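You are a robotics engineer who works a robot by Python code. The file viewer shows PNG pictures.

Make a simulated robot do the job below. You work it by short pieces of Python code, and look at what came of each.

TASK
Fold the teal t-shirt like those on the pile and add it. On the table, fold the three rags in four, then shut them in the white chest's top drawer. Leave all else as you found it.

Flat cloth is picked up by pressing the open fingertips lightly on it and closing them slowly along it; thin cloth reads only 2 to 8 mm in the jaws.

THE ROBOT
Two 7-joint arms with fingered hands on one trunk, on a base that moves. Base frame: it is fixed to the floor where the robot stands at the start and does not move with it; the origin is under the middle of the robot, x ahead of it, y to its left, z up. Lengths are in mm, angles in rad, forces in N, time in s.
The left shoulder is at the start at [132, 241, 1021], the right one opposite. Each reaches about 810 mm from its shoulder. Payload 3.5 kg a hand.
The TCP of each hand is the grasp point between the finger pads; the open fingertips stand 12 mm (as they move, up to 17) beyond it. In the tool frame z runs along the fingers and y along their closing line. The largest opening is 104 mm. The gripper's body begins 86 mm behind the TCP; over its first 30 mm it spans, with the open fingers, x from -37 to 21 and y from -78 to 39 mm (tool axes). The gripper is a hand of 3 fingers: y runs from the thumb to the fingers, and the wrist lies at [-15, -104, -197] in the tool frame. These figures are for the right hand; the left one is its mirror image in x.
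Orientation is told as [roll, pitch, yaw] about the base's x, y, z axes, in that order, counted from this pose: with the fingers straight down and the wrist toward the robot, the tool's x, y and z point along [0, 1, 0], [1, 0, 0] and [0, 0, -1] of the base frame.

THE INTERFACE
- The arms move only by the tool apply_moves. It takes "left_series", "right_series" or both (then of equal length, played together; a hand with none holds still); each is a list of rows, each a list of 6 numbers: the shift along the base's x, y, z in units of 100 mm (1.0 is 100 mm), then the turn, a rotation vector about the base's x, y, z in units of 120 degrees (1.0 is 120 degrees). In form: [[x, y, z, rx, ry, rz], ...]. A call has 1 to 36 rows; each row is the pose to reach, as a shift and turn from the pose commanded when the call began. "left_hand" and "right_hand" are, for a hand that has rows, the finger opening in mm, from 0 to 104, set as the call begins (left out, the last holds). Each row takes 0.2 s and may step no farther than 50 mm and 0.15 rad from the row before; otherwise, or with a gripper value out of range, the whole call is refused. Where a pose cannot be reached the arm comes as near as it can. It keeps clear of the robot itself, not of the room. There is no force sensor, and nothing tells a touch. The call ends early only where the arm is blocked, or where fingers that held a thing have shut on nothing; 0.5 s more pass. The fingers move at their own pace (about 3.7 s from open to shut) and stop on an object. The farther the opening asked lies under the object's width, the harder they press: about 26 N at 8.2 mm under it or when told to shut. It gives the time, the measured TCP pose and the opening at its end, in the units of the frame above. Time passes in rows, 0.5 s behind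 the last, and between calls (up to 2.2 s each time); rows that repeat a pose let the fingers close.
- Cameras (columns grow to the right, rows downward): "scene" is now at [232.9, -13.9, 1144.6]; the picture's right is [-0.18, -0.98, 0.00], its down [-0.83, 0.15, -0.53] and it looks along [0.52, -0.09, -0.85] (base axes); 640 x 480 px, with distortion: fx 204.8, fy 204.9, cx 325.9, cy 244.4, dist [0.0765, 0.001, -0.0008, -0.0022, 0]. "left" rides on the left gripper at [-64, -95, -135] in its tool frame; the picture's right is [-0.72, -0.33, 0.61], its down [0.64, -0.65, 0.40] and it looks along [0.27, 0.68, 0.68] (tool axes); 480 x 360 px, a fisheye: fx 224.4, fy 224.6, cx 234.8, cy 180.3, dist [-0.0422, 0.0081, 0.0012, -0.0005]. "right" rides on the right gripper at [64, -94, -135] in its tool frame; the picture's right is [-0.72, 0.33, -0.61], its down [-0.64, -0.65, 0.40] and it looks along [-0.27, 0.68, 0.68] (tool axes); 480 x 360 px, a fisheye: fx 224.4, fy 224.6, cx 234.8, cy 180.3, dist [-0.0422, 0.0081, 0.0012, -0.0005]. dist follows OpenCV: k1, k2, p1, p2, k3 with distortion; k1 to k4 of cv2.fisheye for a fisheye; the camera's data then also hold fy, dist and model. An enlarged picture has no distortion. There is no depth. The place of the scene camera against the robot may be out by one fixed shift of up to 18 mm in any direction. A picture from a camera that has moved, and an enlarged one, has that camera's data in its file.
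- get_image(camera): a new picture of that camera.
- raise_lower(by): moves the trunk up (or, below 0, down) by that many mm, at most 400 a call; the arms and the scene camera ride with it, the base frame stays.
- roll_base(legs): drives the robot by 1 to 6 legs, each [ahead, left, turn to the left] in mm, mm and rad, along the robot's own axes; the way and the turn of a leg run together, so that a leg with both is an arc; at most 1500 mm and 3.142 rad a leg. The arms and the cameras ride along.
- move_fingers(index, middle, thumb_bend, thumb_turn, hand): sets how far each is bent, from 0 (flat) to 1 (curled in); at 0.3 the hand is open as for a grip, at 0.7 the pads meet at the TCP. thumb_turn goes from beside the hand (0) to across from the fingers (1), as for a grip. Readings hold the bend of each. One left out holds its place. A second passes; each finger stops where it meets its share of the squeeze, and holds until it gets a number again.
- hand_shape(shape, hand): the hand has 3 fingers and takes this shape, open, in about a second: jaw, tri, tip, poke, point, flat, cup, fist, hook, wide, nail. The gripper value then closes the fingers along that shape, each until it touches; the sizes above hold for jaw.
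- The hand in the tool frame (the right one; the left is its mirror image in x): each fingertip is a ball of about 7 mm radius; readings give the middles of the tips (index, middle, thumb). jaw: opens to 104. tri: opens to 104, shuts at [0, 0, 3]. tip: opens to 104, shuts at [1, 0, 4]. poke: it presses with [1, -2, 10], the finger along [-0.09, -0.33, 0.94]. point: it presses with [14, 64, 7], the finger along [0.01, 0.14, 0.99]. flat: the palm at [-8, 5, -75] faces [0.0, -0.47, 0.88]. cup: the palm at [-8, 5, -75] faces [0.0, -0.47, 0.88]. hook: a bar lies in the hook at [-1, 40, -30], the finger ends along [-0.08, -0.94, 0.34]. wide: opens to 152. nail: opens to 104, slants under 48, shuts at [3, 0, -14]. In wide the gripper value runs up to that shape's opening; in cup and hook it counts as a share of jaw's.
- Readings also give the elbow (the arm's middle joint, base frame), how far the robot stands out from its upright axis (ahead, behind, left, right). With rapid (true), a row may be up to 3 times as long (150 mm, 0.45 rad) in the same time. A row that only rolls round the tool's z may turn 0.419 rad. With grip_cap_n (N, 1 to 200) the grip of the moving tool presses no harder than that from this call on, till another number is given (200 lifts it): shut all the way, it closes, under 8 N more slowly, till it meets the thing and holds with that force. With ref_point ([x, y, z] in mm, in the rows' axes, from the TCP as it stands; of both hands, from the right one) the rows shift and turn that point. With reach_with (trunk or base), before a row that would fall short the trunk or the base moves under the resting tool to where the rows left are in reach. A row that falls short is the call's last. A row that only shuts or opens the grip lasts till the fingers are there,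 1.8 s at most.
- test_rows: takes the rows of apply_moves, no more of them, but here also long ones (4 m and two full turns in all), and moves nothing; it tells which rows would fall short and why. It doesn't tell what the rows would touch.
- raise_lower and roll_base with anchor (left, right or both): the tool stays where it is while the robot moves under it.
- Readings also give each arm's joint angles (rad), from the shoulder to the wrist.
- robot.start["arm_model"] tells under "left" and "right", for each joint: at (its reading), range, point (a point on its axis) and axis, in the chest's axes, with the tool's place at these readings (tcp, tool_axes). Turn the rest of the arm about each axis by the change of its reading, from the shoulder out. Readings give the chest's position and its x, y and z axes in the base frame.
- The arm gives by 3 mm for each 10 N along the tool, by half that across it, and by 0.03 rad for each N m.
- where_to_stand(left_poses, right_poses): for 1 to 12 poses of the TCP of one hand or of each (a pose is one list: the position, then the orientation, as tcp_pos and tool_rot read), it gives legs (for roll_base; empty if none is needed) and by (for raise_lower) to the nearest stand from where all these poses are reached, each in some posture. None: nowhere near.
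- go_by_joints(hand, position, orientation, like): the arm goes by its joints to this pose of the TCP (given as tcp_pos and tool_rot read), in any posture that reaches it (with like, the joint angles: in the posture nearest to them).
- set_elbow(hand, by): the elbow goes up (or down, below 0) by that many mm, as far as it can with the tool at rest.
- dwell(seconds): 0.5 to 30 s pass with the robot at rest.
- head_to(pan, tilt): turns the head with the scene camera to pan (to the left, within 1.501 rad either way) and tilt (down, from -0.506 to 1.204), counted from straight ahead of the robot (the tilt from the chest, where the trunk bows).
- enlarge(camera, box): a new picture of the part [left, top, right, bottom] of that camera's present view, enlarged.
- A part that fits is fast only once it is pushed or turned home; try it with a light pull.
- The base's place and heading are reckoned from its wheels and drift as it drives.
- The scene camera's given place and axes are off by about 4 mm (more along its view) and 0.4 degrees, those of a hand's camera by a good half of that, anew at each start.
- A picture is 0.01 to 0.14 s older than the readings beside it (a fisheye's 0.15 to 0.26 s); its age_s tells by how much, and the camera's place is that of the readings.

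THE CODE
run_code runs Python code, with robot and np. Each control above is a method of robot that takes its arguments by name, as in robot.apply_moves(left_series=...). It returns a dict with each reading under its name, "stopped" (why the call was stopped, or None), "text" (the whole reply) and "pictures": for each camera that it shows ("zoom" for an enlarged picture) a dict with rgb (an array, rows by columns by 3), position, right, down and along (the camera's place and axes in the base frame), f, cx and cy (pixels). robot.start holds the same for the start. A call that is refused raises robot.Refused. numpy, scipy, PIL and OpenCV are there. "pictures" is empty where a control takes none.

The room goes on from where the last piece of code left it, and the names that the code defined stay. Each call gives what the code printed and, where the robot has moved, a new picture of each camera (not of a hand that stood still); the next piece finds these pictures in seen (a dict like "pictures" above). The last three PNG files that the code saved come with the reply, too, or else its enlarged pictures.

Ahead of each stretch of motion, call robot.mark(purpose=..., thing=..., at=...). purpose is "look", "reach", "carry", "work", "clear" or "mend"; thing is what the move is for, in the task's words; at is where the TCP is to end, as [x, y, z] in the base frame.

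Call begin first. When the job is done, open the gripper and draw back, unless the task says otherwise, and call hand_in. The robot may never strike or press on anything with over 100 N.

Request:
begin()

```text
The code runs in /workdir/runs/start0.
t: 0.0
left_tcp_pos: [572.0, 111.8, 840.2]
left_tool_rot: [0.0, 0.002, -0.002]
left_opening: 103.7
left_shape: jaw
left_bend: [0.3, 0.3, 0.3, 0.97]
left_fingertips: [[-6.2, 58.5, 3.0], [10.9, 58.9, 4.5], [0.3, -59.0, 2.1]]
left_joint angles: [1.635, 0.59, -1.218, 2.03, 0.833, -1.686, 1.258]
left_elbow: [391.0, 386.0, 964.0]
right_tcp_pos: [509.5, -293.0, 895.5]
right_tool_rot: [0.0, -0.002, 0.0]
right_opening: 103.7
right_shape: jaw
right_bend: [0.3, 0.3, 0.3, 0.97]
right_fingertips: [[5.8, 57.8, 2.5], [-11.4, 59.3, 3.2], [-0.6, -59.3, 2.1]]
right_joint angles: [1.18, 1.058, -0.431, 2.299, -2.066, 1.772, -2.299]
right_elbow: [269.0, -497.0, 937.0]
trunk travel left (down, up): [-121.0, 633.0]
robot x, y, heading: [1.2, -1.7, -0.004]
stands out: [650.0, 240.0, 450.0, 570.0]
chest position: [112.6, 0.0, 1027.2]
chest axes: [[0.9498, 0.0, -0.3128], [0.0, 1.0, 0.0], [0.3128, 0.0, 0.9498]]
head pan, tilt: [-0.176, 1.011]
at 0 s; pictures: scene, right, left
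```

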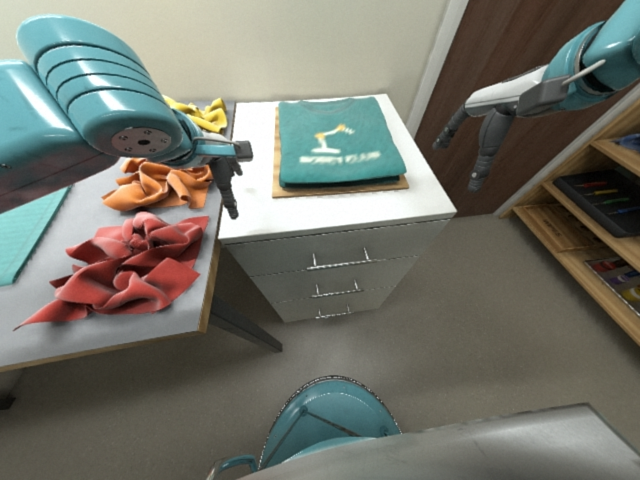

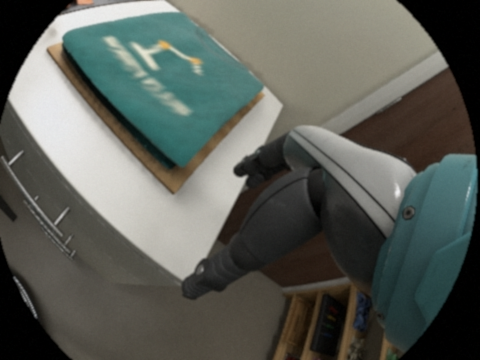

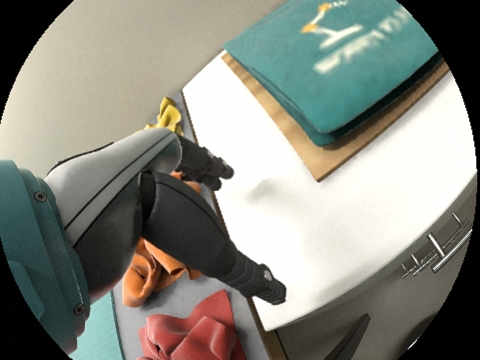

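```python
import json
for k,v in robot.start.items():
    if k not in ('pictures','text'): print(k, v)
for k,p in robot.start['pictures'].items():
    print(k, {a:(b if a!='rgb' else b.shape) for a,b in p.items()})
r=robot.enlarge(camera='scene', box=[240,70,440,220])
print({a:(b if a!='rgb' else b.shape) for a,b in r['pictures']['zoom'].items()})
import inspect
print([m for m in dir(robot) if not m.startswith('_')])
```

```text
stopped None
t 0.0
left_tcp_pos [572.0, 111.8, 840.2]
left_tool_rot [0.0, 0.002, -0.002]
left_opening 103.7
left_shape jaw
left_bend [0.3, 0.3, 0.3, 0.97]
left_fingertips [[-6.2, 58.5, 3.0], [10.9, 58.9, 4.5], [0.3, -59.0, 2.1]]
left_joint angles [1.635, 0.59, -1.218, 2.03, 0.833, -1.686, 1.258]
left_elbow [391.0, 386.0, 964.0]
right_tcp_pos [509.5, -293.0, 895.5]
right_tool_rot [0.0, -0.002, 0.0]
right_opening 103.7
right_shape jaw
right_bend [0.3, 0.3, 0.3, 0.97]
right_fingertips [[5.8, 57.8, 2.5], [-11.4, 59.3, 3.2], [-0.6, -59.3, 2.1]]
right_joint angles [1.18, 1.058, -0.431, 2.299, -2.066, 1.772, -2.299]
right_elbow [269.0, -497.0, 937.0]
trunk travel left (down, up) [-121.0, 633.0]
robot x, y, heading [1.2, -1.7, -0.004]
stands out [650.0, 240.0, 450.0, 570.0]
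chest position [112.6, 0.0, 1027.2]
chest axes [[0.9498, 0.0, -0.3128], [0.0, 1.0, 0.0], [0.3128, 0.0, 0.9498]]
head pan, tilt [-0.176, 1.011]
arm_model {'left': {'at': [1.63485, 0.5901, -1.21772, 2.03034, 0.83339, -1.68529, 1.25873], 'range': [[-1.15192, 2.96706], [-0.40143, 2.56563], [-2.56563, 2.56563], [0.03491, 2.51327], [-2.86234, 2.86234], [-2.00713, 2.00713], [-3.00197, 3.00197]], 'point': [[20.0, 173.5, 0.0], [20.0, 240.5, 0.0], [95.0, 290.9, 4.8], [284.4, 385.9, 26.9], [319.2, 306.1, 61.2], [334.2, 127.1, 121.0], [379.3, 127.0, 89.5]], 'axis': [[0.0, -1.0, 0.0], [-0.064, 0.0, 0.9979], [-0.8292, -0.5564, -0.0532], [0.252, -0.2873, -0.9241], [-0.0793, 0.9456, -0.3156], [-0.5444, -0.3063, -0.7809], [-0.8205, 0.0011, 0.5716]], 'slides': [False, False, False, False, False, False, False], 'tcp': [494.9, 111.8, -34.0], 'tool_axes': [[0.0013, 1.0, 0.0001], [0.9503, -0.0013, 0.3113], [0.3113, -0.0004, -0.9503]]}, 'right': {'at': [1.17932, 1.05697, -0.43022, 2.2986, -2.06647, 1.77099, -2.29825], 'range': [[-1.15192, 2.96706], [-0.40143, 2.56563], [-2.56563, 2.56563], [0.03491, 2.51327], [-2.86234, 2.86234], [-2.00713, 2.00713], [-3.00197, 3.00197]], 'point': [[20.0, -173.5, 0.0], [20.0, -240.5, 0.0], [61.1, -319.3, -17.0], [176.7, -497.3, -36.4], [217.9, -446.8, 30.8], [257.2, -308.1, 153.5], [302.4, -308.1, 122.2]], 'axis': [[0.0, -1.0, 0.0], [-0.3815, 0.0, -0.9244], [0.4544, -0.8708, -0.1876], [-0.5724, -0.4468, 0.6875], [0.2073, 0.7324, 0.6485], [-0.4256, 0.6644, -0.6143], [0.822, 0.0, -0.5694]], 'slides': [False, False, False, False, False, False, False], 'tcp': [418.2, -293.1, -1.0], 'tool_axes': [[-0.0004, 1.0, -0.0006], [0.9495, 0.0006, 0.3138], [0.3138, -0.0004, -0.9495]]}}
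scene {'position': array([ 232.9,  -13.9, 1144.6]), 'right': array([-0.1756, -0.9845,  0.    ]), 'down': array([-0.8342,  0.1488, -0.531 ]), 'along': array([ 0.5228, -0.0932, -0.8474]), 'f': 204.8, 'cx': 325.9, 'cy': 244.4, 'fy': 204.9, 'dist': array([ 0.0765,  0.001 , -0.0008, -0.0022,  0.    ]), 'model': 'radial', 'age_s': 0.084, 'rgb': (480, 640, 3)}
right {'position': array([ 414.9, -229.5, 1029.4]), 'right': array([ 0.3263, -0.7187,  0.6139]), 'down': array([-0.6521, -0.6414, -0.4042]), 'along': array([ 0.6842, -0.2685, -0.678 ]), 'f': 224.4, 'cx': 234.8, 'cy': 180.3, 'fy': 224.6, 'dist': array([-0.0422,  0.0081,  0.0012, -0.0005]), 'model': 'fisheye', 'age_s': 0.226, 'rgb': (360, 480, 3)}
left {'position': array([477.2,  48.5, 975.4]), 'right': array([-0.3285, -0.7192, -0.6123]), 'down': array([-0.6529,  0.6413, -0.403 ]), 'along': array([ 0.6825,  0.2675, -0.6802]), 'f': 224.4, 'cx': 234.8, 'cy': 180.3, 'fy': 224.6, 'dist': array([-0.0422,  0.0081,  0.0012, -0.0005]), 'model': 'fisheye', 'age_s': 0.237, 'rgb': (360, 480, 3)}
{'position': array([ 232.9,  -13.9, 1144.6]), 'right': array([-0.1756, -0.9845,  0.    ]), 'down': array([-0.8342,  0.1488, -0.531 ]), 'along': array([ 0.5228, -0.0932, -0.8474]), 'f': 668.0, 'cx': 275.3, 'cy': 548.9, 'age_s': 0.084, 'rgb': (480, 640, 3)}
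['Refused', 'start']
at 0 s; pictures: 002_zoom.png
```

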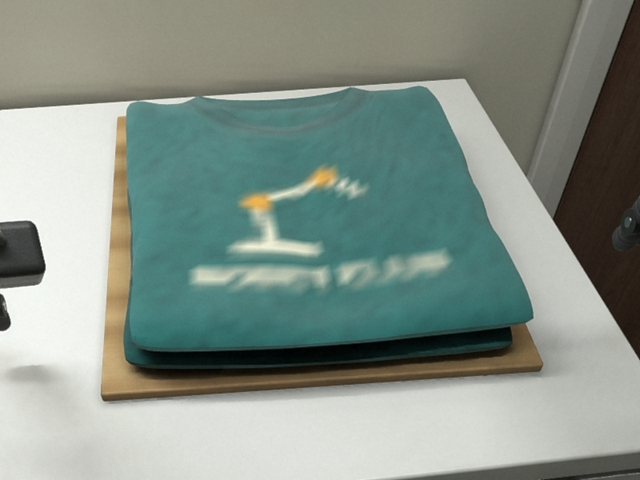

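```python
robot.mark(purpose="look", thing="table with the teal t-shirt and rags", at=[572,112,840])
r=robot.head_to(pan=0.75, tilt=0.75)
print(r['text'])
```

```text
t: 1.6
left_tcp_pos: [572.0, 111.8, 840.2]
left_tool_rot: [0.0, 0.002, -0.002]
left_opening: 103.7
left_shape: jaw
left_bend: [0.3, 0.3, 0.3, 0.97]
left_fingertips: [[-6.2, 58.5, 3.0], [10.9, 58.9, 4.5], [0.3, -59.0, 2.1]]
left_joint angles: [1.635, 0.59, -1.218, 2.03, 0.833, -1.686, 1.258]
left_elbow: [391.0, 386.0, 964.0]
right_tcp_pos: [509.5, -293.1, 895.5]
right_tool_rot: [0.0, -0.002, 0.0]
right_opening: 103.7
right_shape: jaw
right_bend: [0.3, 0.3, 0.3, 0.97]
right_fingertips: [[5.8, 57.8, 2.5], [-11.4, 59.3, 3.2], [-0.6, -59.3, 2.1]]
right_joint angles: [1.18, 1.058, -0.431, 2.299, -2.066, 1.772, -2.299]
right_elbow: [269.0, -497.0, 937.0]
trunk travel left (down, up): [-121.0, 633.0]
robot x, y, heading: [1.2, -1.7, -0.004]
stands out: [650.0, 240.0, 450.0, 570.0]
chest position: [112.6, 0.0, 1027.2]
chest axes: [[0.9498, 0.0, -0.3128], [0.0, 1.0, 0.0], [0.3128, 0.0, 0.9498]]
head pan, tilt: [0.75, 0.749]
at 2 s; pictures: scene
```

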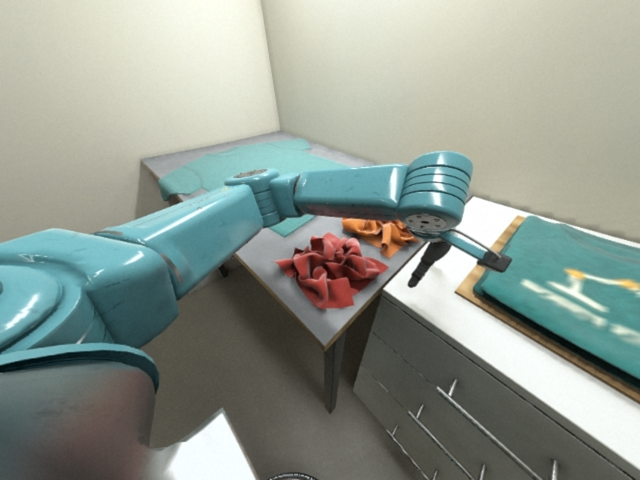

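```python
import cv2, pickle
from PIL import Image, ImageDraw
from scipy.spatial.transform import Rotation as Rot
np.set_printoptions(precision=1, suppress=True, linewidth=160)
def camR(p): return np.array([p['right'],p['down'],p['along']],float)
def ray(p,uv):
    uv=np.atleast_2d(np.array(uv,float))
    K=np.array([[p['f'],0,p['cx']],[0,p.get('fy',p['f']),p['cy']],[0,0,1]])
    m=p.get('model')
    if m=='fisheye':
        n=cv2.fisheye.undistortPoints(uv.reshape(-1,1,2),K,np.array(p['dist'],float)).reshape(-1,2)
    elif m=='radial':
        n=cv2.undistortPointsIter(uv.reshape(-1,1,2),K,np.array(p['dist'],float),None,None,(3,100,1e-9)).reshape(-1,2)
    else:
        n=(uv-[p['cx'],p['cy']])/p['f']
    d=np.c_[n,np.ones(len(n))]@camR(p)
    return d/np.linalg.norm(d,axis=1,keepdims=True)
def onz(p,uv,z):
    d=ray(p,uv); o=np.array(p['position'],float)
    t=(z-o[2])/d[:,2]
    P=o+d*t[:,None]
    return P[0] if np.ndim(uv)==1 else P
def onplane(p,uv,p0,n):
    d=ray(p,uv); o=np.array(p['position'],float)
    t=((np.array(p0)-o)@np.array(n))/(d@np.array(n))
    P=o+d*t[:,None]
    return P[0] if np.ndim(uv)==1 else P
def proj(p,P):
    P=np.atleast_2d(np.array(P,float))
    c=(P-np.array(p['position']))@camR(p).T
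    m=p.get('model'); fy=p.get('fy',p['f'])
    if m=='fisheye':
        r=np.hypot(c[:,0],c[:,1]); th=np.arctan2(r,c[:,2]); k=p['dist']
        td=th*(1+k[0]*th**2+k[1]*th**4+k[2]*th**6+k[3]*th**8)
        x=c[:,0]/np.maximum(r,1e-9)*td; y=c[:,1]/np.maximum(r,1e-9)*td
    else:
        z=np.maximum(c[:,2],1e-3); x=c[:,0]/z; y=c[:,1]/z
        if m=='radial':
            k1,k2,p1,p2,k3=p['dist']; r2=x*x+y*y; g=1+k1*r2+k2*r2**2+k3*r2**3
            x,y=x*g+2*p1*x*y+p2*(r2+2*x*x), y*g+p1*(r2+2*y*y)+2*p2*x*y
    return np.c_[x*p['f']+p['cx'],y*fy+p['cy']]
def tri(*obs):
    A=np.zeros((3,3));b=np.zeros(3)
    for p,uv in obs:
        d=ray(p,uv)[0];M=np.eye(3)-np.outer(d,d);A+=M;b+=M@np.array(p['position'])
    X=np.linalg.solve(A,b)
    res=[np.linalg.norm(np.cross(X-np.array(p['position']),ray(p,uv)[0])) for p,uv in obs]
    return X,np.array(res)
def ortho(p,xr,yr,z,s=1.0,name=None,grid=50,marks=None):
    # top view: x up, y to the left
    xs=np.arange(xr[1],xr[0],-1/s); ys=np.arange(yr[1],yr[0],-1/s)
    Y,X=np.meshgrid(ys,xs)
    uv=proj(p,np.c_[X.ravel(),Y.ravel(),np.full(X.size,z)]).astype(np.float32)
    im=cv2.remap(np.ascontiguousarray(p['rgb']),uv[:,0].reshape(X.shape),uv[:,1].reshape(X.shape),cv2.INTER_CUBIC)
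    if name:
        I=Image.fromarray(im).convert('RGB');D=ImageDraw.Draw(I,'RGBA')
        if grid:
            for x in range(int(np.ceil(xr[0]/grid))*grid,int(xr[1]),grid):
                v=(xr[1]-x)*s;D.line([(0,v),(I.width,v)],fill=(255,255,255,70));D.text((1,v-10),str(x),fill=(255,255,0,255))
            for y in range(int(np.ceil(yr[0]/grid))*grid,int(yr[1]),grid):
                u=(yr[1]-y)*s;D.line([(u,0),(u,I.height)],fill=(255,255,255,70));D.text((u+1,1),str(y),fill=(255,255,0,255))
        for m in (marks or []):
            u=(yr[1]-m[1])*s;v=(xr[1]-m[0])*s;D.ellipse([u-3,v-3,u+3,v+3],outline=(0,0,255,255),width=2)
        I.save(name)
    return im
def big(p,box,k,name):
    I=Image.fromarray(p['rgb']).crop(box).resize(((box[2]-box[0])*k,(box[3]-box[1])*k),Image.BICUBIC)
    D=ImageDraw.Draw(I,'RGBA')
    for u in range((box[0]//20+1)*20,box[2],20):
        D.line([((u-box[0]+.5)*k,0),((u-box[0]+.5)*k,I.height)],fill=(255,255,255,50));D.text(((u-box[0])*k,0),str(u),fill=(255,255,0,255))
    for v in range((box[1]//20+1)*20,box[3],20):
        D.line([(0,(v-box[1]+.5)*k),(I.width,(v-box[1]+.5)*k)],fill=(255,255,255,50));D.text((0,(v-box[1])*k),str(v),fill=(255,255,0,255))
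    I.save(name)
S0=robot.start['pictures']; Z0=r0=None
s1=seen['scene']
print({a:(b if a!='rgb' else b.shape) for a,b in s1.items()})
print('board near left',tri((S0['scene'],(272,196)),(S0['left'],(319,182)),(S0['right'],(47,49)),(s1,(455,292))))
print('board near right',tri((S0['scene'],(409,187)),(S0['right'],(173,193))))
print('chest near left',tri((S0['scene'],(218,238)),(S0['left'],(266,330)),(s1,(383,290))))
print('chest near right',tri((S0['scene'],(456,211)),(S0['right'],(187,283))))
print('chest far right',tri((S0['scene'],(386,94)),(S0['right'],(283,105))))
for z in (680,700,720,740,760):
    print(z,onz(S0['scene'],(205,332),z),onz(s1,(326,346),z),onz(s1,(140,160),z),onz(s1,(280,131),z))
```

```text
{'position': array([ 225.9,   66.1, 1167.8]), 'right': array([ 0.7, -0.7,  0. ]), 'down': array([-0.5, -0.5, -0.7]), 'along': array([ 0.5,  0.5, -0.7]), 'f': 204.8, 'cx': 325.9, 'cy': 244.4, 'fy': 204.9, 'dist': array([ 0.1,  0. , -0. , -0. ,  0. ]), 'model': 'radial', 'age_s': 0.1, 'rgb': (480, 640, 3)}
board near left (array([580. ,  44.3, 810.2]), array([4.1, 4.9, 2. , 1.4]))
board near right (array([ 542.8, -253.2,  826.5]), array([0.3, 0.3]))
chest near left (array([491.3, 150.6, 806.1]), array([2. , 0.6, 1.8]))
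chest near right (array([ 467.7, -318.4,  820.9]), array([4.4, 4.4]))
chest far right (array([ 967. , -343.4,  813.1]), array([2.6, 2.6]))
680 [354.5 215.4 680. ] [363.7 193.8 680. ] [ 409.3 1646.2  680. ] [1339.8 1608.6  680. ]
700 [349.3 205.5 700. ] [358.1 188.6 700. ] [ 401.8 1581.4  700. ] [1294.1 1545.4  700. ]
720 [344.  195.6 720. ] [352.4 183.4 720. ] [ 394.3 1516.6  720. ] [1248.5 1482.1  720. ]
740 [338.8 185.8 740. ] [346.8 178.1 740. ] [ 386.7 1451.9  740. ] [1202.8 1418.9  740. ]
760 [333.5 175.9 760. ] [341.1 172.9 760. ] [ 379.2 1387.1  760. ] [1157.1 1355.7  760. ]
at 2 s; pictures: none, as the robot has not moved
```

```python
a=robot.enlarge(camera='left', box=[210,0,460,190])['pictures']['zoom']
b=robot.enlarge(camera='right', box=[40,0,290,200])['pictures']['zoom']
c=robot.enlarge(camera='scene', box=[440,190,640,400])['pictures']['zoom']
zl,zr,zs=a,b,c
```

```text
at 2 s; pictures: 005_zoom.png, 006_zoom.png, 007_zoom.png
```

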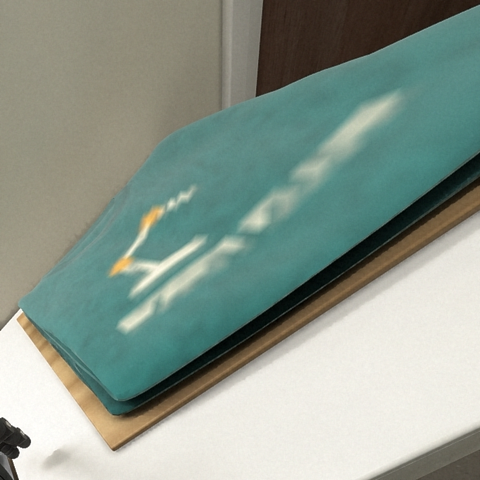

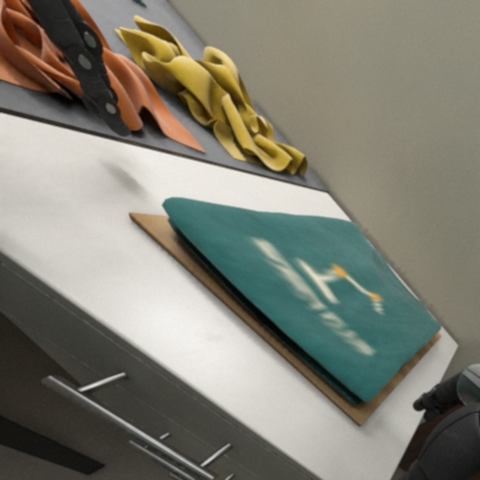

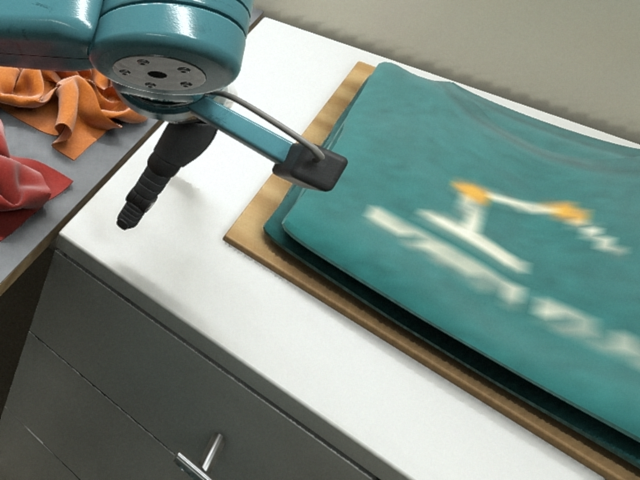

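```python
print('top near left',tri((S0['scene'],(280,182)),(zl,(122,400)),(zr,(165,205)),(zs,(285,232))))
print('top near right',tri((S0['scene'],(407,172)),(zr,(365,402))))
print('top far left',tri((S0['scene'],(280,102)),(zl,(22,303)),(zs,(378,64))))
print('board near left',tri((zl,(113,447)),(zr,(130,213)),(zs,(223,238))))
print('board far left',tri((zl,(18,316)),(zs,(359,62))))
ortho(S0['scene'],(450,1000),(-380,200),840,1.5,'o.png');
```

```text
top near left (array([588.7,  16.5, 841.8]), array([4.7, 2.8, 2.2, 4.8]))
top near right (array([ 549.4, -239.3,  861.1]), array([0.8, 0.8]))
top far left (array([928.1,  -4.5, 833.3]), array([4.9, 6.1, 2.6]))
board near left (array([579.6,  44.3, 810.6]), array([1.8, 1.5, 0.6]))
board far left (array([984.6,   7.9, 800. ]), array([2.1, 2.1]))
at 2 s; pictures: o.png
```

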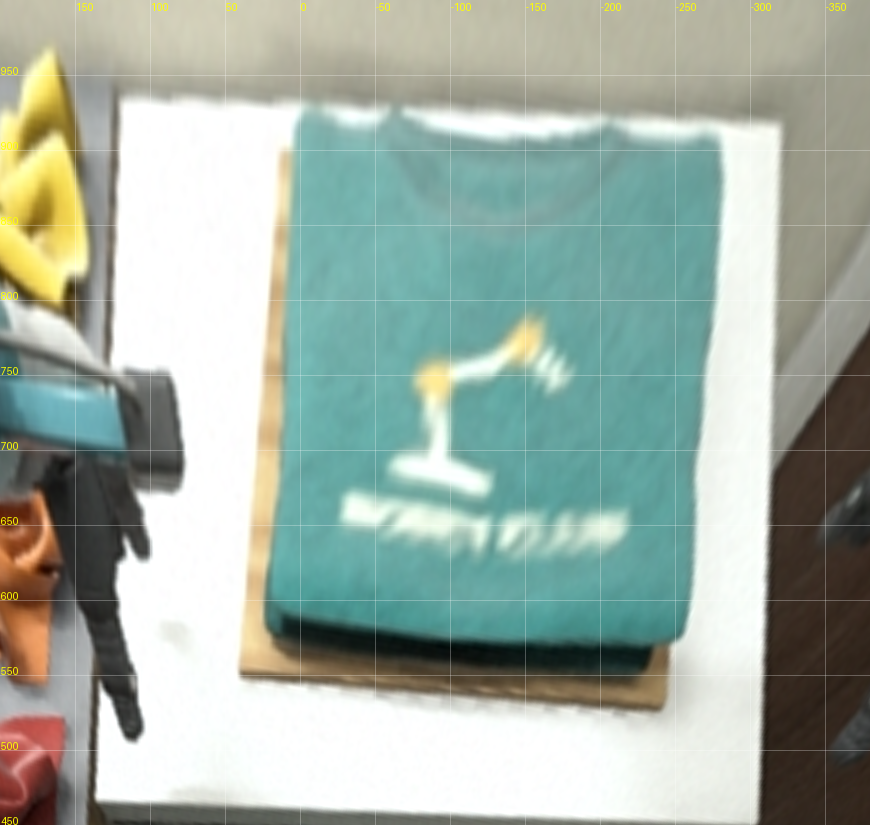

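```python
for z in (0,100,200,300): print(z,onz(S0['scene'],(335,378),z),onz(S0['scene'],(282,350),z),onz(s1,(331,411),z),onz(s1,(225,277),z), onz(S0['scene'],(283,322),z))
def st(r,keys=('t','stopped','left_tcp_pos','left_tool_rot','left_opening','right_tcp_pos','right_tool_rot','right_opening','robot x, y, heading','chest position','trunk travel left (down, up)')):
    global last
    last=r
    print(' | '.join(f"{k}: {r.get(k)}" for k in keys))
robot.mark(purpose="look", thing="teal t-shirt on the table", at=[572,112,1040])
r=robot.raise_lower(by=200); st(r); print(r['text'])
r=robot.head_to(pan=1.3, tilt=0.9); st(r)
```

```text
0 [220.  -54.8   0. ] [375.6 178.5   0. ] [379.8 177.4   0. ] [ 416. 1210.    0.] [503.7 167.    0. ]
100 [221.1 -51.2 100. ] [363.1 161.7 100. ] [366.6 167.9 100. ] [ 399.7 1112.   100. ] [480.  151.2 100. ]
200 [222.2 -47.6 200. ] [350.7 144.9 200. ] [353.4 158.3 200. ] [ 383.5 1014.1  200. ] [456.4 135.4 200. ]
300 [223.4 -44.1 300. ] [338.2 128.1 300. ] [340.2 148.8 300. ] [367.2 916.1 300. ] [432.7 119.6 300. ]
t: 4.6 | stopped: None | left_tcp_pos: [572.3, 111.7, 1038.4] | left_tool_rot: [-0.002, 0.003, -0.002] | left_opening: 103.7 | right_tcp_pos: [510.4, -292.9, 1094.0] | right_tool_rot: [0.005, 0.0, 0.002] | right_opening: 103.7 | robot x, y, heading: [1.2, -1.7, -0.004] | chest position: [40.2, -0.1, 1228.0] | trunk travel left (down, up): [-321.0, 433.0]
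t: 4.6
left_tcp_pos: [572.3, 111.7, 1038.4]
left_tool_rot: [-0.002, 0.003, -0.002]
left_opening: 103.7
left_shape: jaw
left_bend: [0.3, 0.3, 0.3, 0.97]
left_fingertips: [[-6.2, 58.5, 3.0], [10.9, 58.9, 4.5], [0.3, -59.0, 2.1]]
left_joint angles: [1.197, 0.375, -0.869, 1.712, 0.581, -1.712, 0.869]
left_elbow: [324.0, 330.0, 1108.0]
right_tcp_pos: [510.4, -292.9, 1094.0]
right_tool_rot: [0.005, 0.0, 0.002]
right_opening: 103.7
right_shape: jaw
right_bend: [0.3, 0.3, 0.3, 0.97]
right_fingertips: [[5.8, 57.8, 2.5], [-11.4, 59.3, 3.2], [-0.6, -59.3, 2.1]]
right_joint angles: [1.257, 1.028, -0.808, 2.016, -2.091, 1.573, -2.356]
right_elbow: [226.0, -488.0, 1172.0]
trunk travel left (down, up): [-321.0, 433.0]
robot x, y, heading: [1.2, -1.7, -0.004]
stands out: [650.0, 240.0, 400.0, 560.0]
chest position: [40.2, -0.1, 1228.0]
chest axes: [[0.9939, 0.0, -0.1107], [0.0, 1.0, 0.0], [0.1107, 0.0, 0.9939]]
head pan, tilt: [0.75, 0.749]
t: 5.9 | stopped: None | left_tcp_pos: [571.8, 111.7, 1039.9] | left_tool_rot: [-0.002, 0.0, -0.002] | left_opening: 103.7 | right_tcp_pos: [509.8, -292.9, 1095.2] | right_tool_rot: [-0.003, 0.002, 0.002] | right_opening: 103.7 | robot x, y, heading: [1.2, -1.7, -0.004] | chest position: [39.7, 0.0, 1228.0] | trunk travel left (down, up): [-321.0, 433.0]
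at 6 s; pictures: scene, right, left
```

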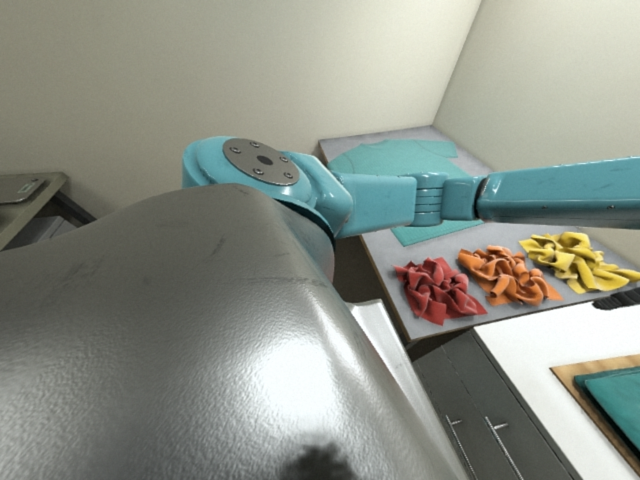

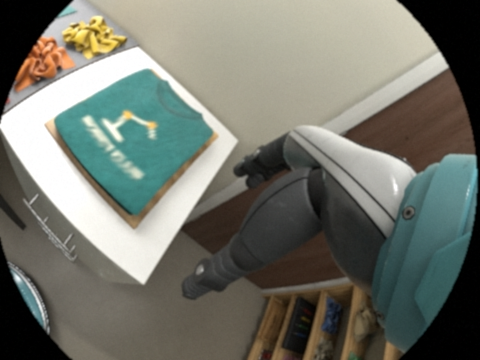

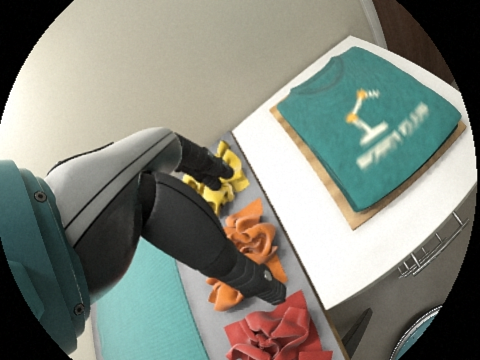

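```python
s2=seen['scene']; L2=seen['left']; R2=seen['right']
print(tri((S0['scene'],(205,332)),(s1,(326,346)),(s2,(411,340))))
print(tri((s1,(140,160)),(s2,(318,140))))
print('hem corner',tri((S0['scene'],(13,283)),(s1,(284,236)),(s2,(404,246))))
for z in (0,400,750,900): print(z,onz(s2,(65,175),z),onz(s2,(95,220),z),onz(s2,(0,250),z))
ortho(s2,(250,1200),(50,1500),750,0.8,'o.png');
print('pile', tri((L2,(358,212)),(R2,(56,119))), tri((L2,(461,115)),(R2,(133,214))), tri((L2,(357,47)),(R2,(212,133))), tri((L2,(277,103)),(R2,(149,68))))
print('board', tri((L2,(354,230)),(R2,(45,125))), tri((L2,(467,122)),(R2,(134,229))))
print('chest', tri((L2,(351,36)),(R2,(238,140))))
```

```text
(array([329.8, 162.9, 791.4]), array([4.7, 2.8, 2. ]))
(array([ 363.7, 1248.9,  803.1]), array([0.7, 0.7]))
hem corner (array([452.2, 426.2, 814.2]), array([1.2, 1.4, 0.8]))
0 [-1902.8  2683.6     0. ] [-1447.9  1910.      0. ] [-1897.1  1704.7     0. ]
400 [-1318.8  1919.8   400. ] [-997.6 1373.5  400. ] [-1314.7  1228.6   400. ]
750 [-807.7 1251.5  750. ] [-603.5  904.1  750. ] [-805.2  812.   750. ]
900 [-588.7  965.1  900. ] [-434.6  703.   900. ] [-586.8  633.4  900. ]
pile (array([594.6,  22.7, 834.4]), array([5.2, 5.2])) (array([ 563. , -235.7,  852.7]), array([0.2, 0.2])) (array([ 863.2, -261.3,  854.5]), array([1.5, 1.5])) (array([888.8,  -5.7, 859.5]), array([0.7, 0.7]))
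board (array([580.1,  44.9, 808.5]), array([2.3, 2.3])) (array([ 551.6, -254.3,  826. ]), array([0.6, 0.6]))
chest (array([ 972.2, -341.9,  812.7]), array([3., 3.]))
at 6 s; pictures: o.png
```

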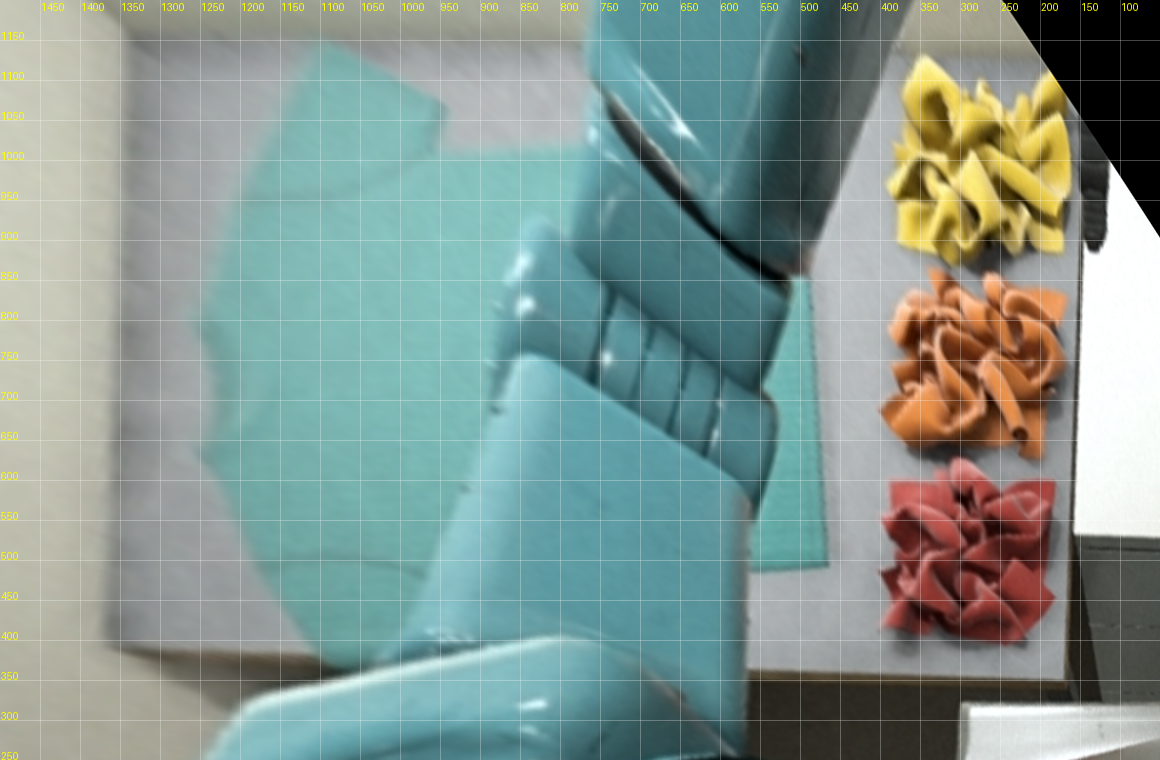

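```python
robot.mark(purpose="reach", thing="teal t-shirt", at=[590,860,1040])
r=robot.roll_base(legs=[[15,750,-0.03]]); st(r)
r=robot.head_to(pan=0.0, tilt=0.85); st(r); print(r['text'])
```

```text
t: 10.4 | stopped: None | left_tcp_pos: [596.1, 862.1, 1039.9] | left_tool_rot: [-0.003, 0.002, -0.038] | left_opening: 103.7 | right_tcp_pos: [518.8, 459.9, 1095.5] | right_tool_rot: [-0.003, 0.002, -0.035] | right_opening: 103.7 | robot x, y, heading: [19.5, 769.0, -0.035] | chest position: [60.2, 770.2, 1228.1] | trunk travel left (down, up): [-322.0, 432.0]
t: 12.2 | stopped: None | left_tcp_pos: [596.1, 862.0, 1040.0] | left_tool_rot: [-0.003, 0.0, -0.038] | left_opening: 103.7 | right_tcp_pos: [518.8, 459.8, 1095.3] | right_tool_rot: [-0.002, 0.002, -0.035] | right_opening: 103.7 | robot x, y, heading: [19.5, 769.3, -0.035] | chest position: [60.2, 770.1, 1228.1] | trunk travel left (down, up): [-322.0, 432.0]
t: 12.2
left_tcp_pos: [596.1, 862.0, 1040.0]
left_tool_rot: [-0.003, 0.0, -0.038]
left_opening: 103.7
left_shape: jaw
left_bend: [0.3, 0.3, 0.3, 0.97]
left_fingertips: [[-6.2, 58.5, 3.0], [10.9, 58.9, 4.5], [0.3, -59.0, 2.1]]
left_joint angles: [1.201, 0.375, -0.869, 1.714, 0.583, -1.714, 0.869]
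left_elbow: [357.0, 1090.0, 1109.0]
right_tcp_pos: [518.8, 459.8, 1095.3]
right_tool_rot: [-0.002, 0.002, -0.035]
right_opening: 103.7
right_shape: jaw
right_bend: [0.3, 0.3, 0.3, 0.97]
right_fingertips: [[5.8, 57.8, 2.5], [-11.4, 59.3, 3.2], [-0.6, -59.3, 2.1]]
right_joint angles: [1.264, 1.025, -0.81, 2.016, -2.093, 1.583, -2.358]
right_elbow: [230.0, 276.0, 1173.0]
trunk travel left (down, up): [-322.0, 432.0]
robot x, y, heading: [19.5, 769.3, -0.035]
stands out: [650.0, 240.0, 400.0, 560.0]
chest position: [60.2, 770.1, 1228.1]
chest axes: [[0.9932, -0.0367, -0.1104], [0.0369, 0.9993, 0.0], [0.1103, -0.0041, 0.9939]]
head pan, tilt: [0.002, 0.85]
at 12 s; pictures: scene, right, left
```

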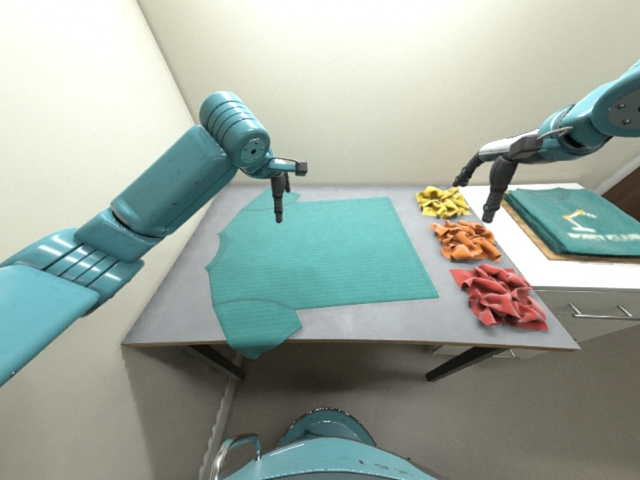

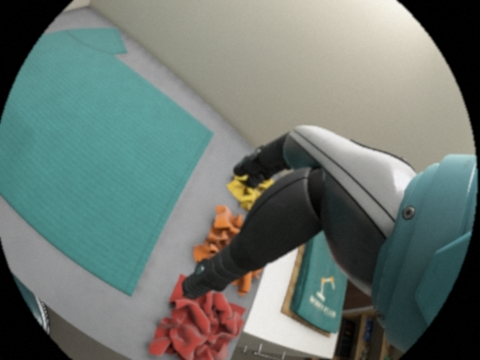

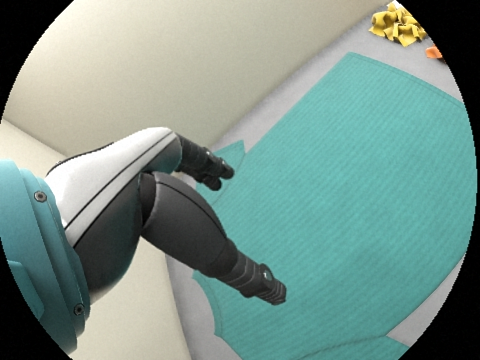

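```python
s3=seen['scene']; L3=seen['left']; R3=seen['right']
print('hem far',tri((s3,(388,197)),(L3,(351,52)),(R3,(213,133))))
print('hem far hands',tri((L3,(351,52)),(R3,(213,133))))
print('hem near',tri((s3,(439,297)),(R3,(132,296))))
print('hem near',tri((s3,(439,297)),(s2,(404,246)),(S0['scene'],(13,283))))
print('table corner',tri((s3,(581,348)),(S0['scene'],(205,332)),(s2,(411,340))))
print('table corner L',tri((s3,(121,343)),(s1,(140,160)),(s2,(318,140))))
print('sleeve',tri((L3,(243,140)),(R3,(127,53))))
z1=robot.enlarge(camera='scene', box=[170,170,450,380])['pictures']['zoom']
z2=robot.enlarge(camera='scene', box=[185,215,285,315])['pictures']['zoom']
ortho(z1,(280,1100),(330,1300),800,1.1,'o.png');
Image.fromarray(z2['rgb']).save('z2.png')
```

```text
hem far (array([914.5, 470.8, 822.3]), array([2.7, 3.3, 1.9]))
hem far hands (array([914.9, 471.8, 821.1]), array([2.3, 2.3]))
hem near (array([448.6, 433.9, 812.3]), array([4.2, 4.2]))
hem near (array([451.7, 427.7, 810.8]), array([4.4, 3. , 1.5]))
table corner (array([323.6, 158.3, 802.5]), array([2.2, 3.1, 4.5]))
table corner L (array([ 365.7, 1257.8,  799.9]), array([1. , 1.5, 0.9]))
sleeve (array([962.8, 856.8, 808.2]), array([0.5, 0.5]))
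at 12 s; pictures: o.png, z2.png
```

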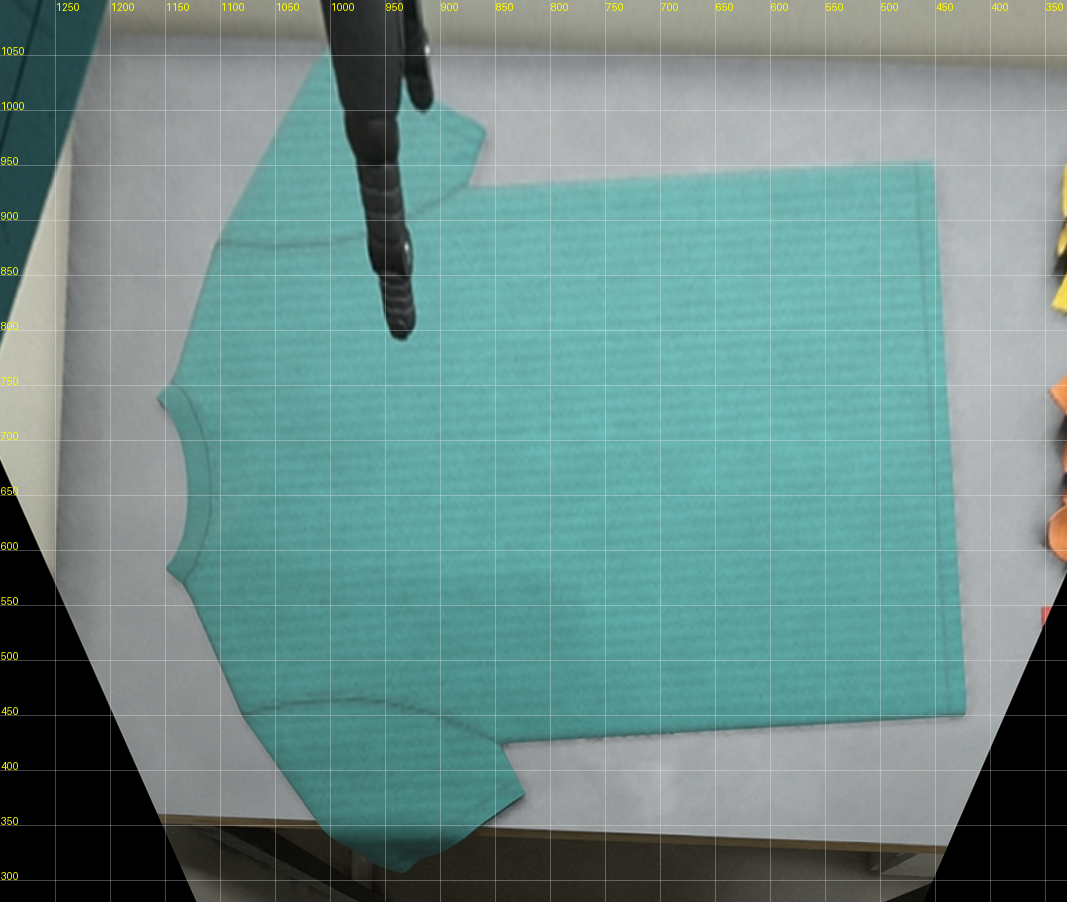

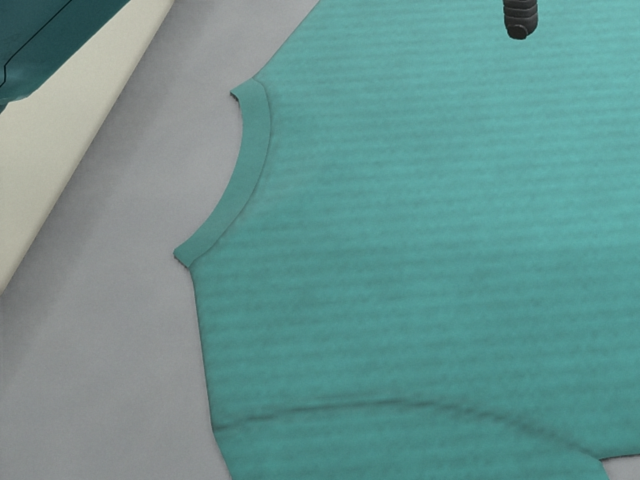

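```python
def dots(p,guess,rad):
    out=[]
    im=p['rgb'].astype(float)
    sc=np.clip(im[...,0]-im[...,2]-25,0,None)
    for g in guess:
        u,v=g
        for it in range(4):
            yy,xx=np.mgrid[:sc.shape[0],:sc.shape[1]]
            w=sc*(((xx-u)**2+(yy-v)**2)<rad**2)
            if w.sum()==0: break
            u,v=(w*xx).sum()/w.sum(),(w*yy).sum()/w.sum()
        out.append((u,v))
    return out
views={'S0':(S0['scene'],[(320,136),(341,128)],7),'s1':(s1,[(575,275),(606,285)],12),'s3':(s3,[(566,217),(579,212)],5),
'L0':(S0['left'],[(309,28),(325,8)],8),'R0':(S0['right'],[(164,45),(196,60)],9),'L2':(L2,[(352,118),(361,95)],7),'R2':(R2,[(128,114),(150,125)],7),'R3':(R3,[(323,281),(332,281)],4),
'zl':(zl,[(122,266),(152,217)],20),'zr':(zr,[(340,272),(376,298)],14),'zs':(zs,[(470,190),(570,212)],30)}
D={k:dots(*v) for k,v in views.items()}
for k in D: print(k,np.array(D[k]).ravel())
for i in (0,1):
    for ks in (['L0','R0','L2','R2','zl','zr'],['L0','L2','zl'],['R0','R2','zr'],['S0','s1','zs'],['S0','s1','zs','s3']):
        print(i,ks,tri(*[(views[k][0],D[k][i]) for k in ks]))
```

```text
S0 [320.  135.5 340.5 127.3]
s1 [575.8 273.8 628.7 283.9]
s3 [567.5 217.2 579.6 211.8]
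L0 [309.3  27.3 323.8   7.2]
R0 [164.   44.7 194.8  60.6]
L2 [351.6 117.3 361.3  94.4]
R2 [127.2 114.7 151.  124.8]
R3 [323.  280.3 330.9 279.2]
zl [121.3 264.6 150.4 217.9]
zr [339.6 271.6 374.7 296.7]
zs [473.1 192.4 566.9 211.8]
0 ['L0', 'R0', 'L2', 'R2', 'zl', 'zr'] (array([726.2, -85.6, 845.4]), array([1.2, 0.6, 1.3, 3.2, 1.7, 0.5]))
0 ['L0', 'L2', 'zl'] (array([729.8, -88.4, 842.1]), array([0.2, 0.6, 0.5]))
0 ['R0', 'R2', 'zr'] (array([733.8, -81.6, 840.2]), array([0.3, 0.9, 0.6]))
0 ['S0', 's1', 'zs'] (array([719.1, -86.6, 856.1]), array([0.4, 0.3, 0.3]))
0 ['S0', 's1', 'zs', 's3'] (array([720.5, -86.8, 854.1]), array([0.7, 1.3, 1.2, 3.1]))
1 ['L0', 'R0', 'L2', 'R2', 'zl', 'zr'] (array([ 750.9, -141.3,  845.3]), array([1.3, 0.6, 1.7, 3.3, 1.8, 0.5]))
1 ['L0', 'L2', 'zl'] (array([ 755.4, -145.5,  841.7]), array([0.2, 0.3, 0.5]))
1 ['R0', 'R2', 'zr'] (array([ 759.3, -138.5,  840.1]), array([0.3, 0.8, 0.5]))
1 ['S0', 's1', 'zs'] (array([ 745.4, -142.7,  855.4]), array([0.4, 0.4, 0.1]))
1 ['S0', 's1', 'zs', 's3'] (array([ 745.3, -142.6,  854.3]), array([0.7, 1.4, 1.1, 3.2]))
at 12 s; pictures: none, as the robot has not moved
```

```python
def zoomat(cam,P,half=40,ref=None):
    p=ref or seen[cam]
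    u,v=proj(p,P)[0]
    H,W=p['rgb'].shape[:2]
    hw=half; hh=half*3/4
    u=np.clip(u,hw,W-hw); v=np.clip(v,hh,H-hh)
    return robot.enlarge(camera=cam,box=[int(u-hw),int(v-hh),int(u+hw),int(v+hh)])['pictures']['zoom']
def mosaic(items,name,cols=4,h=70,k=2):
    tiles=[]
    for lab,z,P in items:
        u,v=proj(z,P)[0]; u=int(round(u)); v=int(round(v))
        I=Image.fromarray(z['rgb']).crop((u-h,v-h,u+h,v+h)).resize((2*h*k,2*h*k),Image.BICUBIC)
        Dr=ImageDraw.Draw(I,'RGBA')
        for a in range((u-h)//20*20+20,u+h,20):
            x=(a-(u-h)+.5)*k; Dr.line([(x,0),(x,I.height)],fill=(255,255,255,45)); Dr.text((x-8,0),str(a),fill=(255,0,0,255))
        for a in range((v-h)//20*20+20,v+h,20):
            y=(a-(v-h)+.5)*k; Dr.line([(0,y),(I.width,y)],fill=(255,255,255,45)); Dr.text((0,y-5),str(a),fill=(255,0,0,255))
        Dr.text((30,I.height-12),lab,fill=(0,0,255,255))
        tiles.append(I)
    rows=(len(tiles)+cols-1)//cols; w=2*h*k
    M=Image.new('RGB',(cols*(w+4),rows*(w+4)))
    for i,t in enumerate(tiles): M.paste(t,((i%cols)*(w+4),(i//cols)*(w+4)))
    M.save(name)
cur={'scene':s3,'left':L3,'right':R3}
pts={'hemfar':((388,197),['scene','left','right']),'hemnear':((439,297),['scene','right']),'colfar':((218,234),['scene','left']),'colnear':((204,267),['scene','left']),'pitnear':((296,310),['scene','left']),'slvfar':((301,194),['scene','left','right'])}
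ZZ={};items=[]
for n,(uv,cams) in pts.items():
    P=onz(s3,uv,808)
    for c in cams:
        Pc=P if c=='scene' else P+[8,0,-12]
        z=zoomat(c,Pc,53 if c=='scene' else 40,cur[c]); ZZ[n,c]=z; items.append((n+' '+c,z,Pc))
mosaic(items,'m.png',cols=4)
```

```text
at 12 s; pictures: m.png
```

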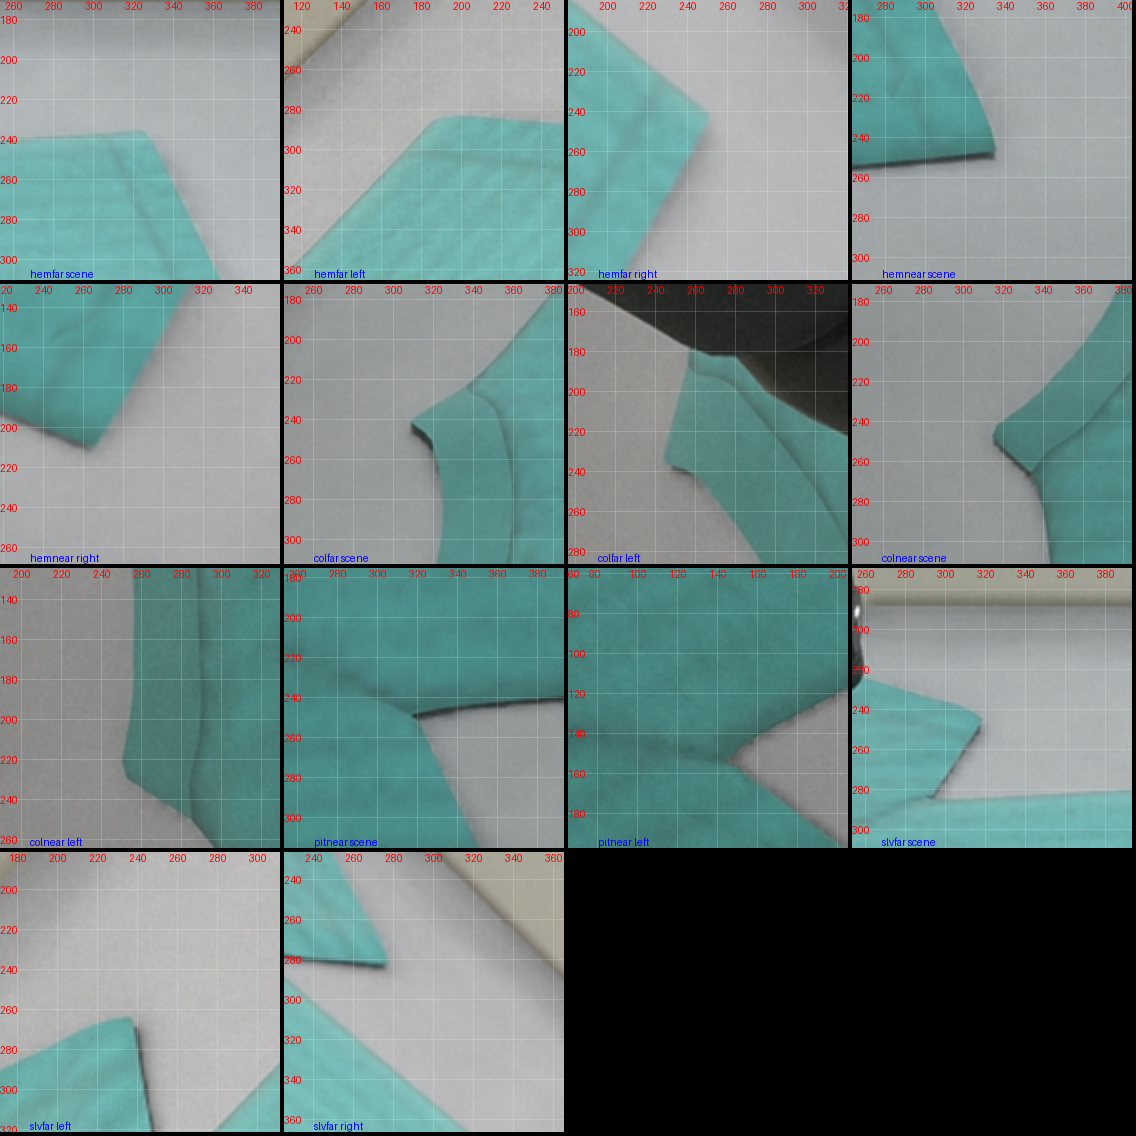

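```python
from scipy.optimize import least_squares
OBS=[] # (point name, cam, picture, uv, sigma px, stand)
for n,d in {'hemfar':{'scene':(325,235),'left':(189,283),'right':(251,242)},'hemnear':{'scene':(335,247),'right':(266,209)},'colfar':{'scene':(309,242),'left':(245,235)},'colnear':{'scene':(315,248),'left':(252,228)},'pitnear':{'scene':(319,248),'left':(146,153)},'slvfar':{'scene':(318,244),'left':(237,264),'right':(277,282)}}.items():
    for c,uv in d.items(): OBS.append((n,c,ZZ[n,c],uv,2.0,1))
camof={'S0':'scene','s1':'scene','s3':'scene','zs':'scene','L0':'left','L2':'left','zl':'left','R0':'right','R2':'right','R3':'right','zr':'right'}
for k in D:
    for i in (0,1):
        if k=='s1' and i==1: continue
        OBS.append((f'dot{i}',camof[k],views[k][0],D[k][i],1.2 if k[0]=='z' else 0.6,1 if k in('s3','R3') else 0))
OBS+=[('hemnear','scene',s2,(404,246),1.0,0),('hemnear','scene',s1,(284,236),1.0,0),('hemnear','scene',S0['scene'],(13,283),1.5,0)]
OBS+=[('tc','scene',s3,(581,348),1.2,1),('tc','scene',S0['scene'],(205,332),1.2,0),('tc','scene',s2,(411,340),1.2,0),('tc','scene',s1,(326,346),1.2,0)]
CAL={'scene':np.zeros(9),'left':np.zeros(6),'right':np.zeros(6)}
def fix(p,cam,cal=None):
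    c=(cal or CAL)[cam]; q=dict(p); R=camR(p)
    return q
# offsets are held in the frame of the mount; for an enlarged picture use the whole view's axes
def corr(p,cam,cal,base):
    c=cal[cam]; q=dict(p); Rb=camR(base)
    w=Rot.from_rotvec(c[3:6]@Rb).as_matrix()
    q['position']=np.array(p['position'])+c[:3]@Rb+(c[6:9] if cam=='scene' else 0)
    for k in('right','down','along'): q[k]=w@np.array(p[k])
    return q
def baseof(p,cam):
    if 'model' in p and p['model'] in('radial','fisheye'): return p
    c=[v for v in ALLV[cam] if np.linalg.norm(np.array(v['position'])-p['position'])<1.0]
    return c[-1]
ALLV={'scene':[S0['scene'],s1,s2,s3],'left':[S0['left'],L2,L3],'right':[S0['right'],R2,R3]}
names=sorted({o[0] for o in OBS})
X0={n:tri(*[(o[2],o[3]) for o in OBS if o[0]==n])[0] for n in names}
def unpack(x):
    cal={'scene':x[0:9],'left':x[9:15],'right':x[15:21]}; dr=x[21:24]; zs_=x[24]
    return cal,dr,zs_,{n:x[25+3*i:28+3*i] for i,n in enumerate(names)}
def res(x):
    cal,dr,zs_,X=unpack(x); r=[]
    for n,c,p,uv,sg,stn in OBS:
        P=X[n]
        if stn==0: P=Rot.from_rotvec([0,0,dr[2]]).apply(P)+[dr[0],dr[1],0]
        r+=list((proj(corr(p,c,cal,baseof(p,c)),P)[0]-uv)/sg)
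    r+=list(cal['scene']/np.array([2.3,2.3,4,.004,.004,.004,9,9,9]))
    for c in('left','right'): r+=list(cal[c]/np.array([1.5,1.5,2.2,.0025,.0025,.0025]))
    r+=list(dr/[8,8,.01])
    for n in ('hemfar','hemnear','colfar','colnear','pitnear','slvfar'): r.append((X[n][2]-zs_)/1.0)
    return np.array(r)
x0=np.r_[np.zeros(24),803,np.concatenate([X0[n] for n in names])]
sol=least_squares(res,x0,x_scale='jac')
cal,dr,zsh,X=unpack(sol.x); cov=np.linalg.inv(sol.jac.T@sol.jac)
print(sol.cost,len(sol.fun)-len(x0))
with np.printoptions(precision=4):
    print(cal,dr,zsh,np.sqrt(cov[24,24]))
for n in names: print(n,X[n])
print(np.round(sol.fun[:2*len(OBS)].reshape(-1,2),1).T)
```

```text
16.26825708226346 62
{'scene': array([-0.4449,  0.3487,  1.399 , -0.0003, -0.0005,  0.0026,  2.9498,  3.0282, -6.361 ]), 'left': array([-0.9647,  0.4353,  2.2482, -0.0017, -0.0004, -0.002 ]), 'right': array([ 0.9452,  1.2594, -1.2602, -0.0021,  0.0015, -0.001 ])} [ 8.8499 -1.2034 -0.0025] 804.5436161993683 2.2749494312381042
colfar [ 729.9 1153.3  804.6]
colnear [ 577.2 1145.   804.5]
dot0 [721.2 -82.3 842.4]
dot1 [ 746.7 -138.7  842.2]
hemfar [940.  461.9 804.9]
hemnear [447.1 434.3 804.1]
pitnear [421.2 847.  804.7]
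slvfar [967.4 858.7 804.4]
tc [321.1 165.6 792.7]
[[ 1.  -0.6 -0.2  0.5 -0.6 -0.4  0.4 -0.3  0.4  0.2 -0.3  0.4 -0.  -0.1  0.4  0.2  0.1  0.1  0.  -0.3 -0.   0.3  0.3  0.5  0.4  0.4  0.3  0.2  0.8 -0.6 -0.5
  -0.   0.  -0.5 -0.6 -0.   0.7 -0.2 -0.6 -1.9  0.5  0.4]
 [-0.1  0.7  0.3 -0.7  0.  -0.2 -0.1 -0.3  0.   0.2  0.  -0.   0.1 -0.4  0.7  0.8  0.1 -0.2 -0.4 -0.2 -0.5 -0.2  0.   0.4  0.5  0.8  0.8 -0.2 -0.3 -0.2 -0.4
  -0.2 -0.1 -0.3 -0.3 -0.5  0.5  0.2  1.2 -1.6  0.5  1.9]]
at 12 s; pictures: none, as the robot has not moved
```

```python
CAL={k:np.array(v) for k,v in cal.items()}
def C(p,cam,base=None):
    if base is None:
        base=p if p.get('model') in('radial','fisheye') else baseof(p,cam)
    return corr(p,cam,CAL,base)
ortho(C(S0['scene'],'scene'),(520,960),(-320,80),842,1.6,'p1.png');
ortho(C(L2,'left'),(520,960),(-320,80),842,1.6,'p2.png');
A=Image.open('p1.png');B=Image.open('p2.png');M=Image.new('RGB',(A.width*2,A.height));M.paste(A,(0,0));M.paste(B,(A.width,0));M.save('p.png')
import os; os.remove('p1.png'); os.remove('p2.png')
ortho(C(z1,'scene'),(280,1100),(330,1300),804,1.1,'o.png');
for z in (0,): print(onz(C(s3,'scene'),[(240,378),(427,378),(215,470),(233,385)],0))
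```

```text
[[ 415.4 1232.1    0. ]
 [ 378.5  211.9    0. ]
 [ 103.1 1247.2    0. ]
 [ 387.2 1260.5    0. ]]
at 12 s; pictures: p.png, o.png
```

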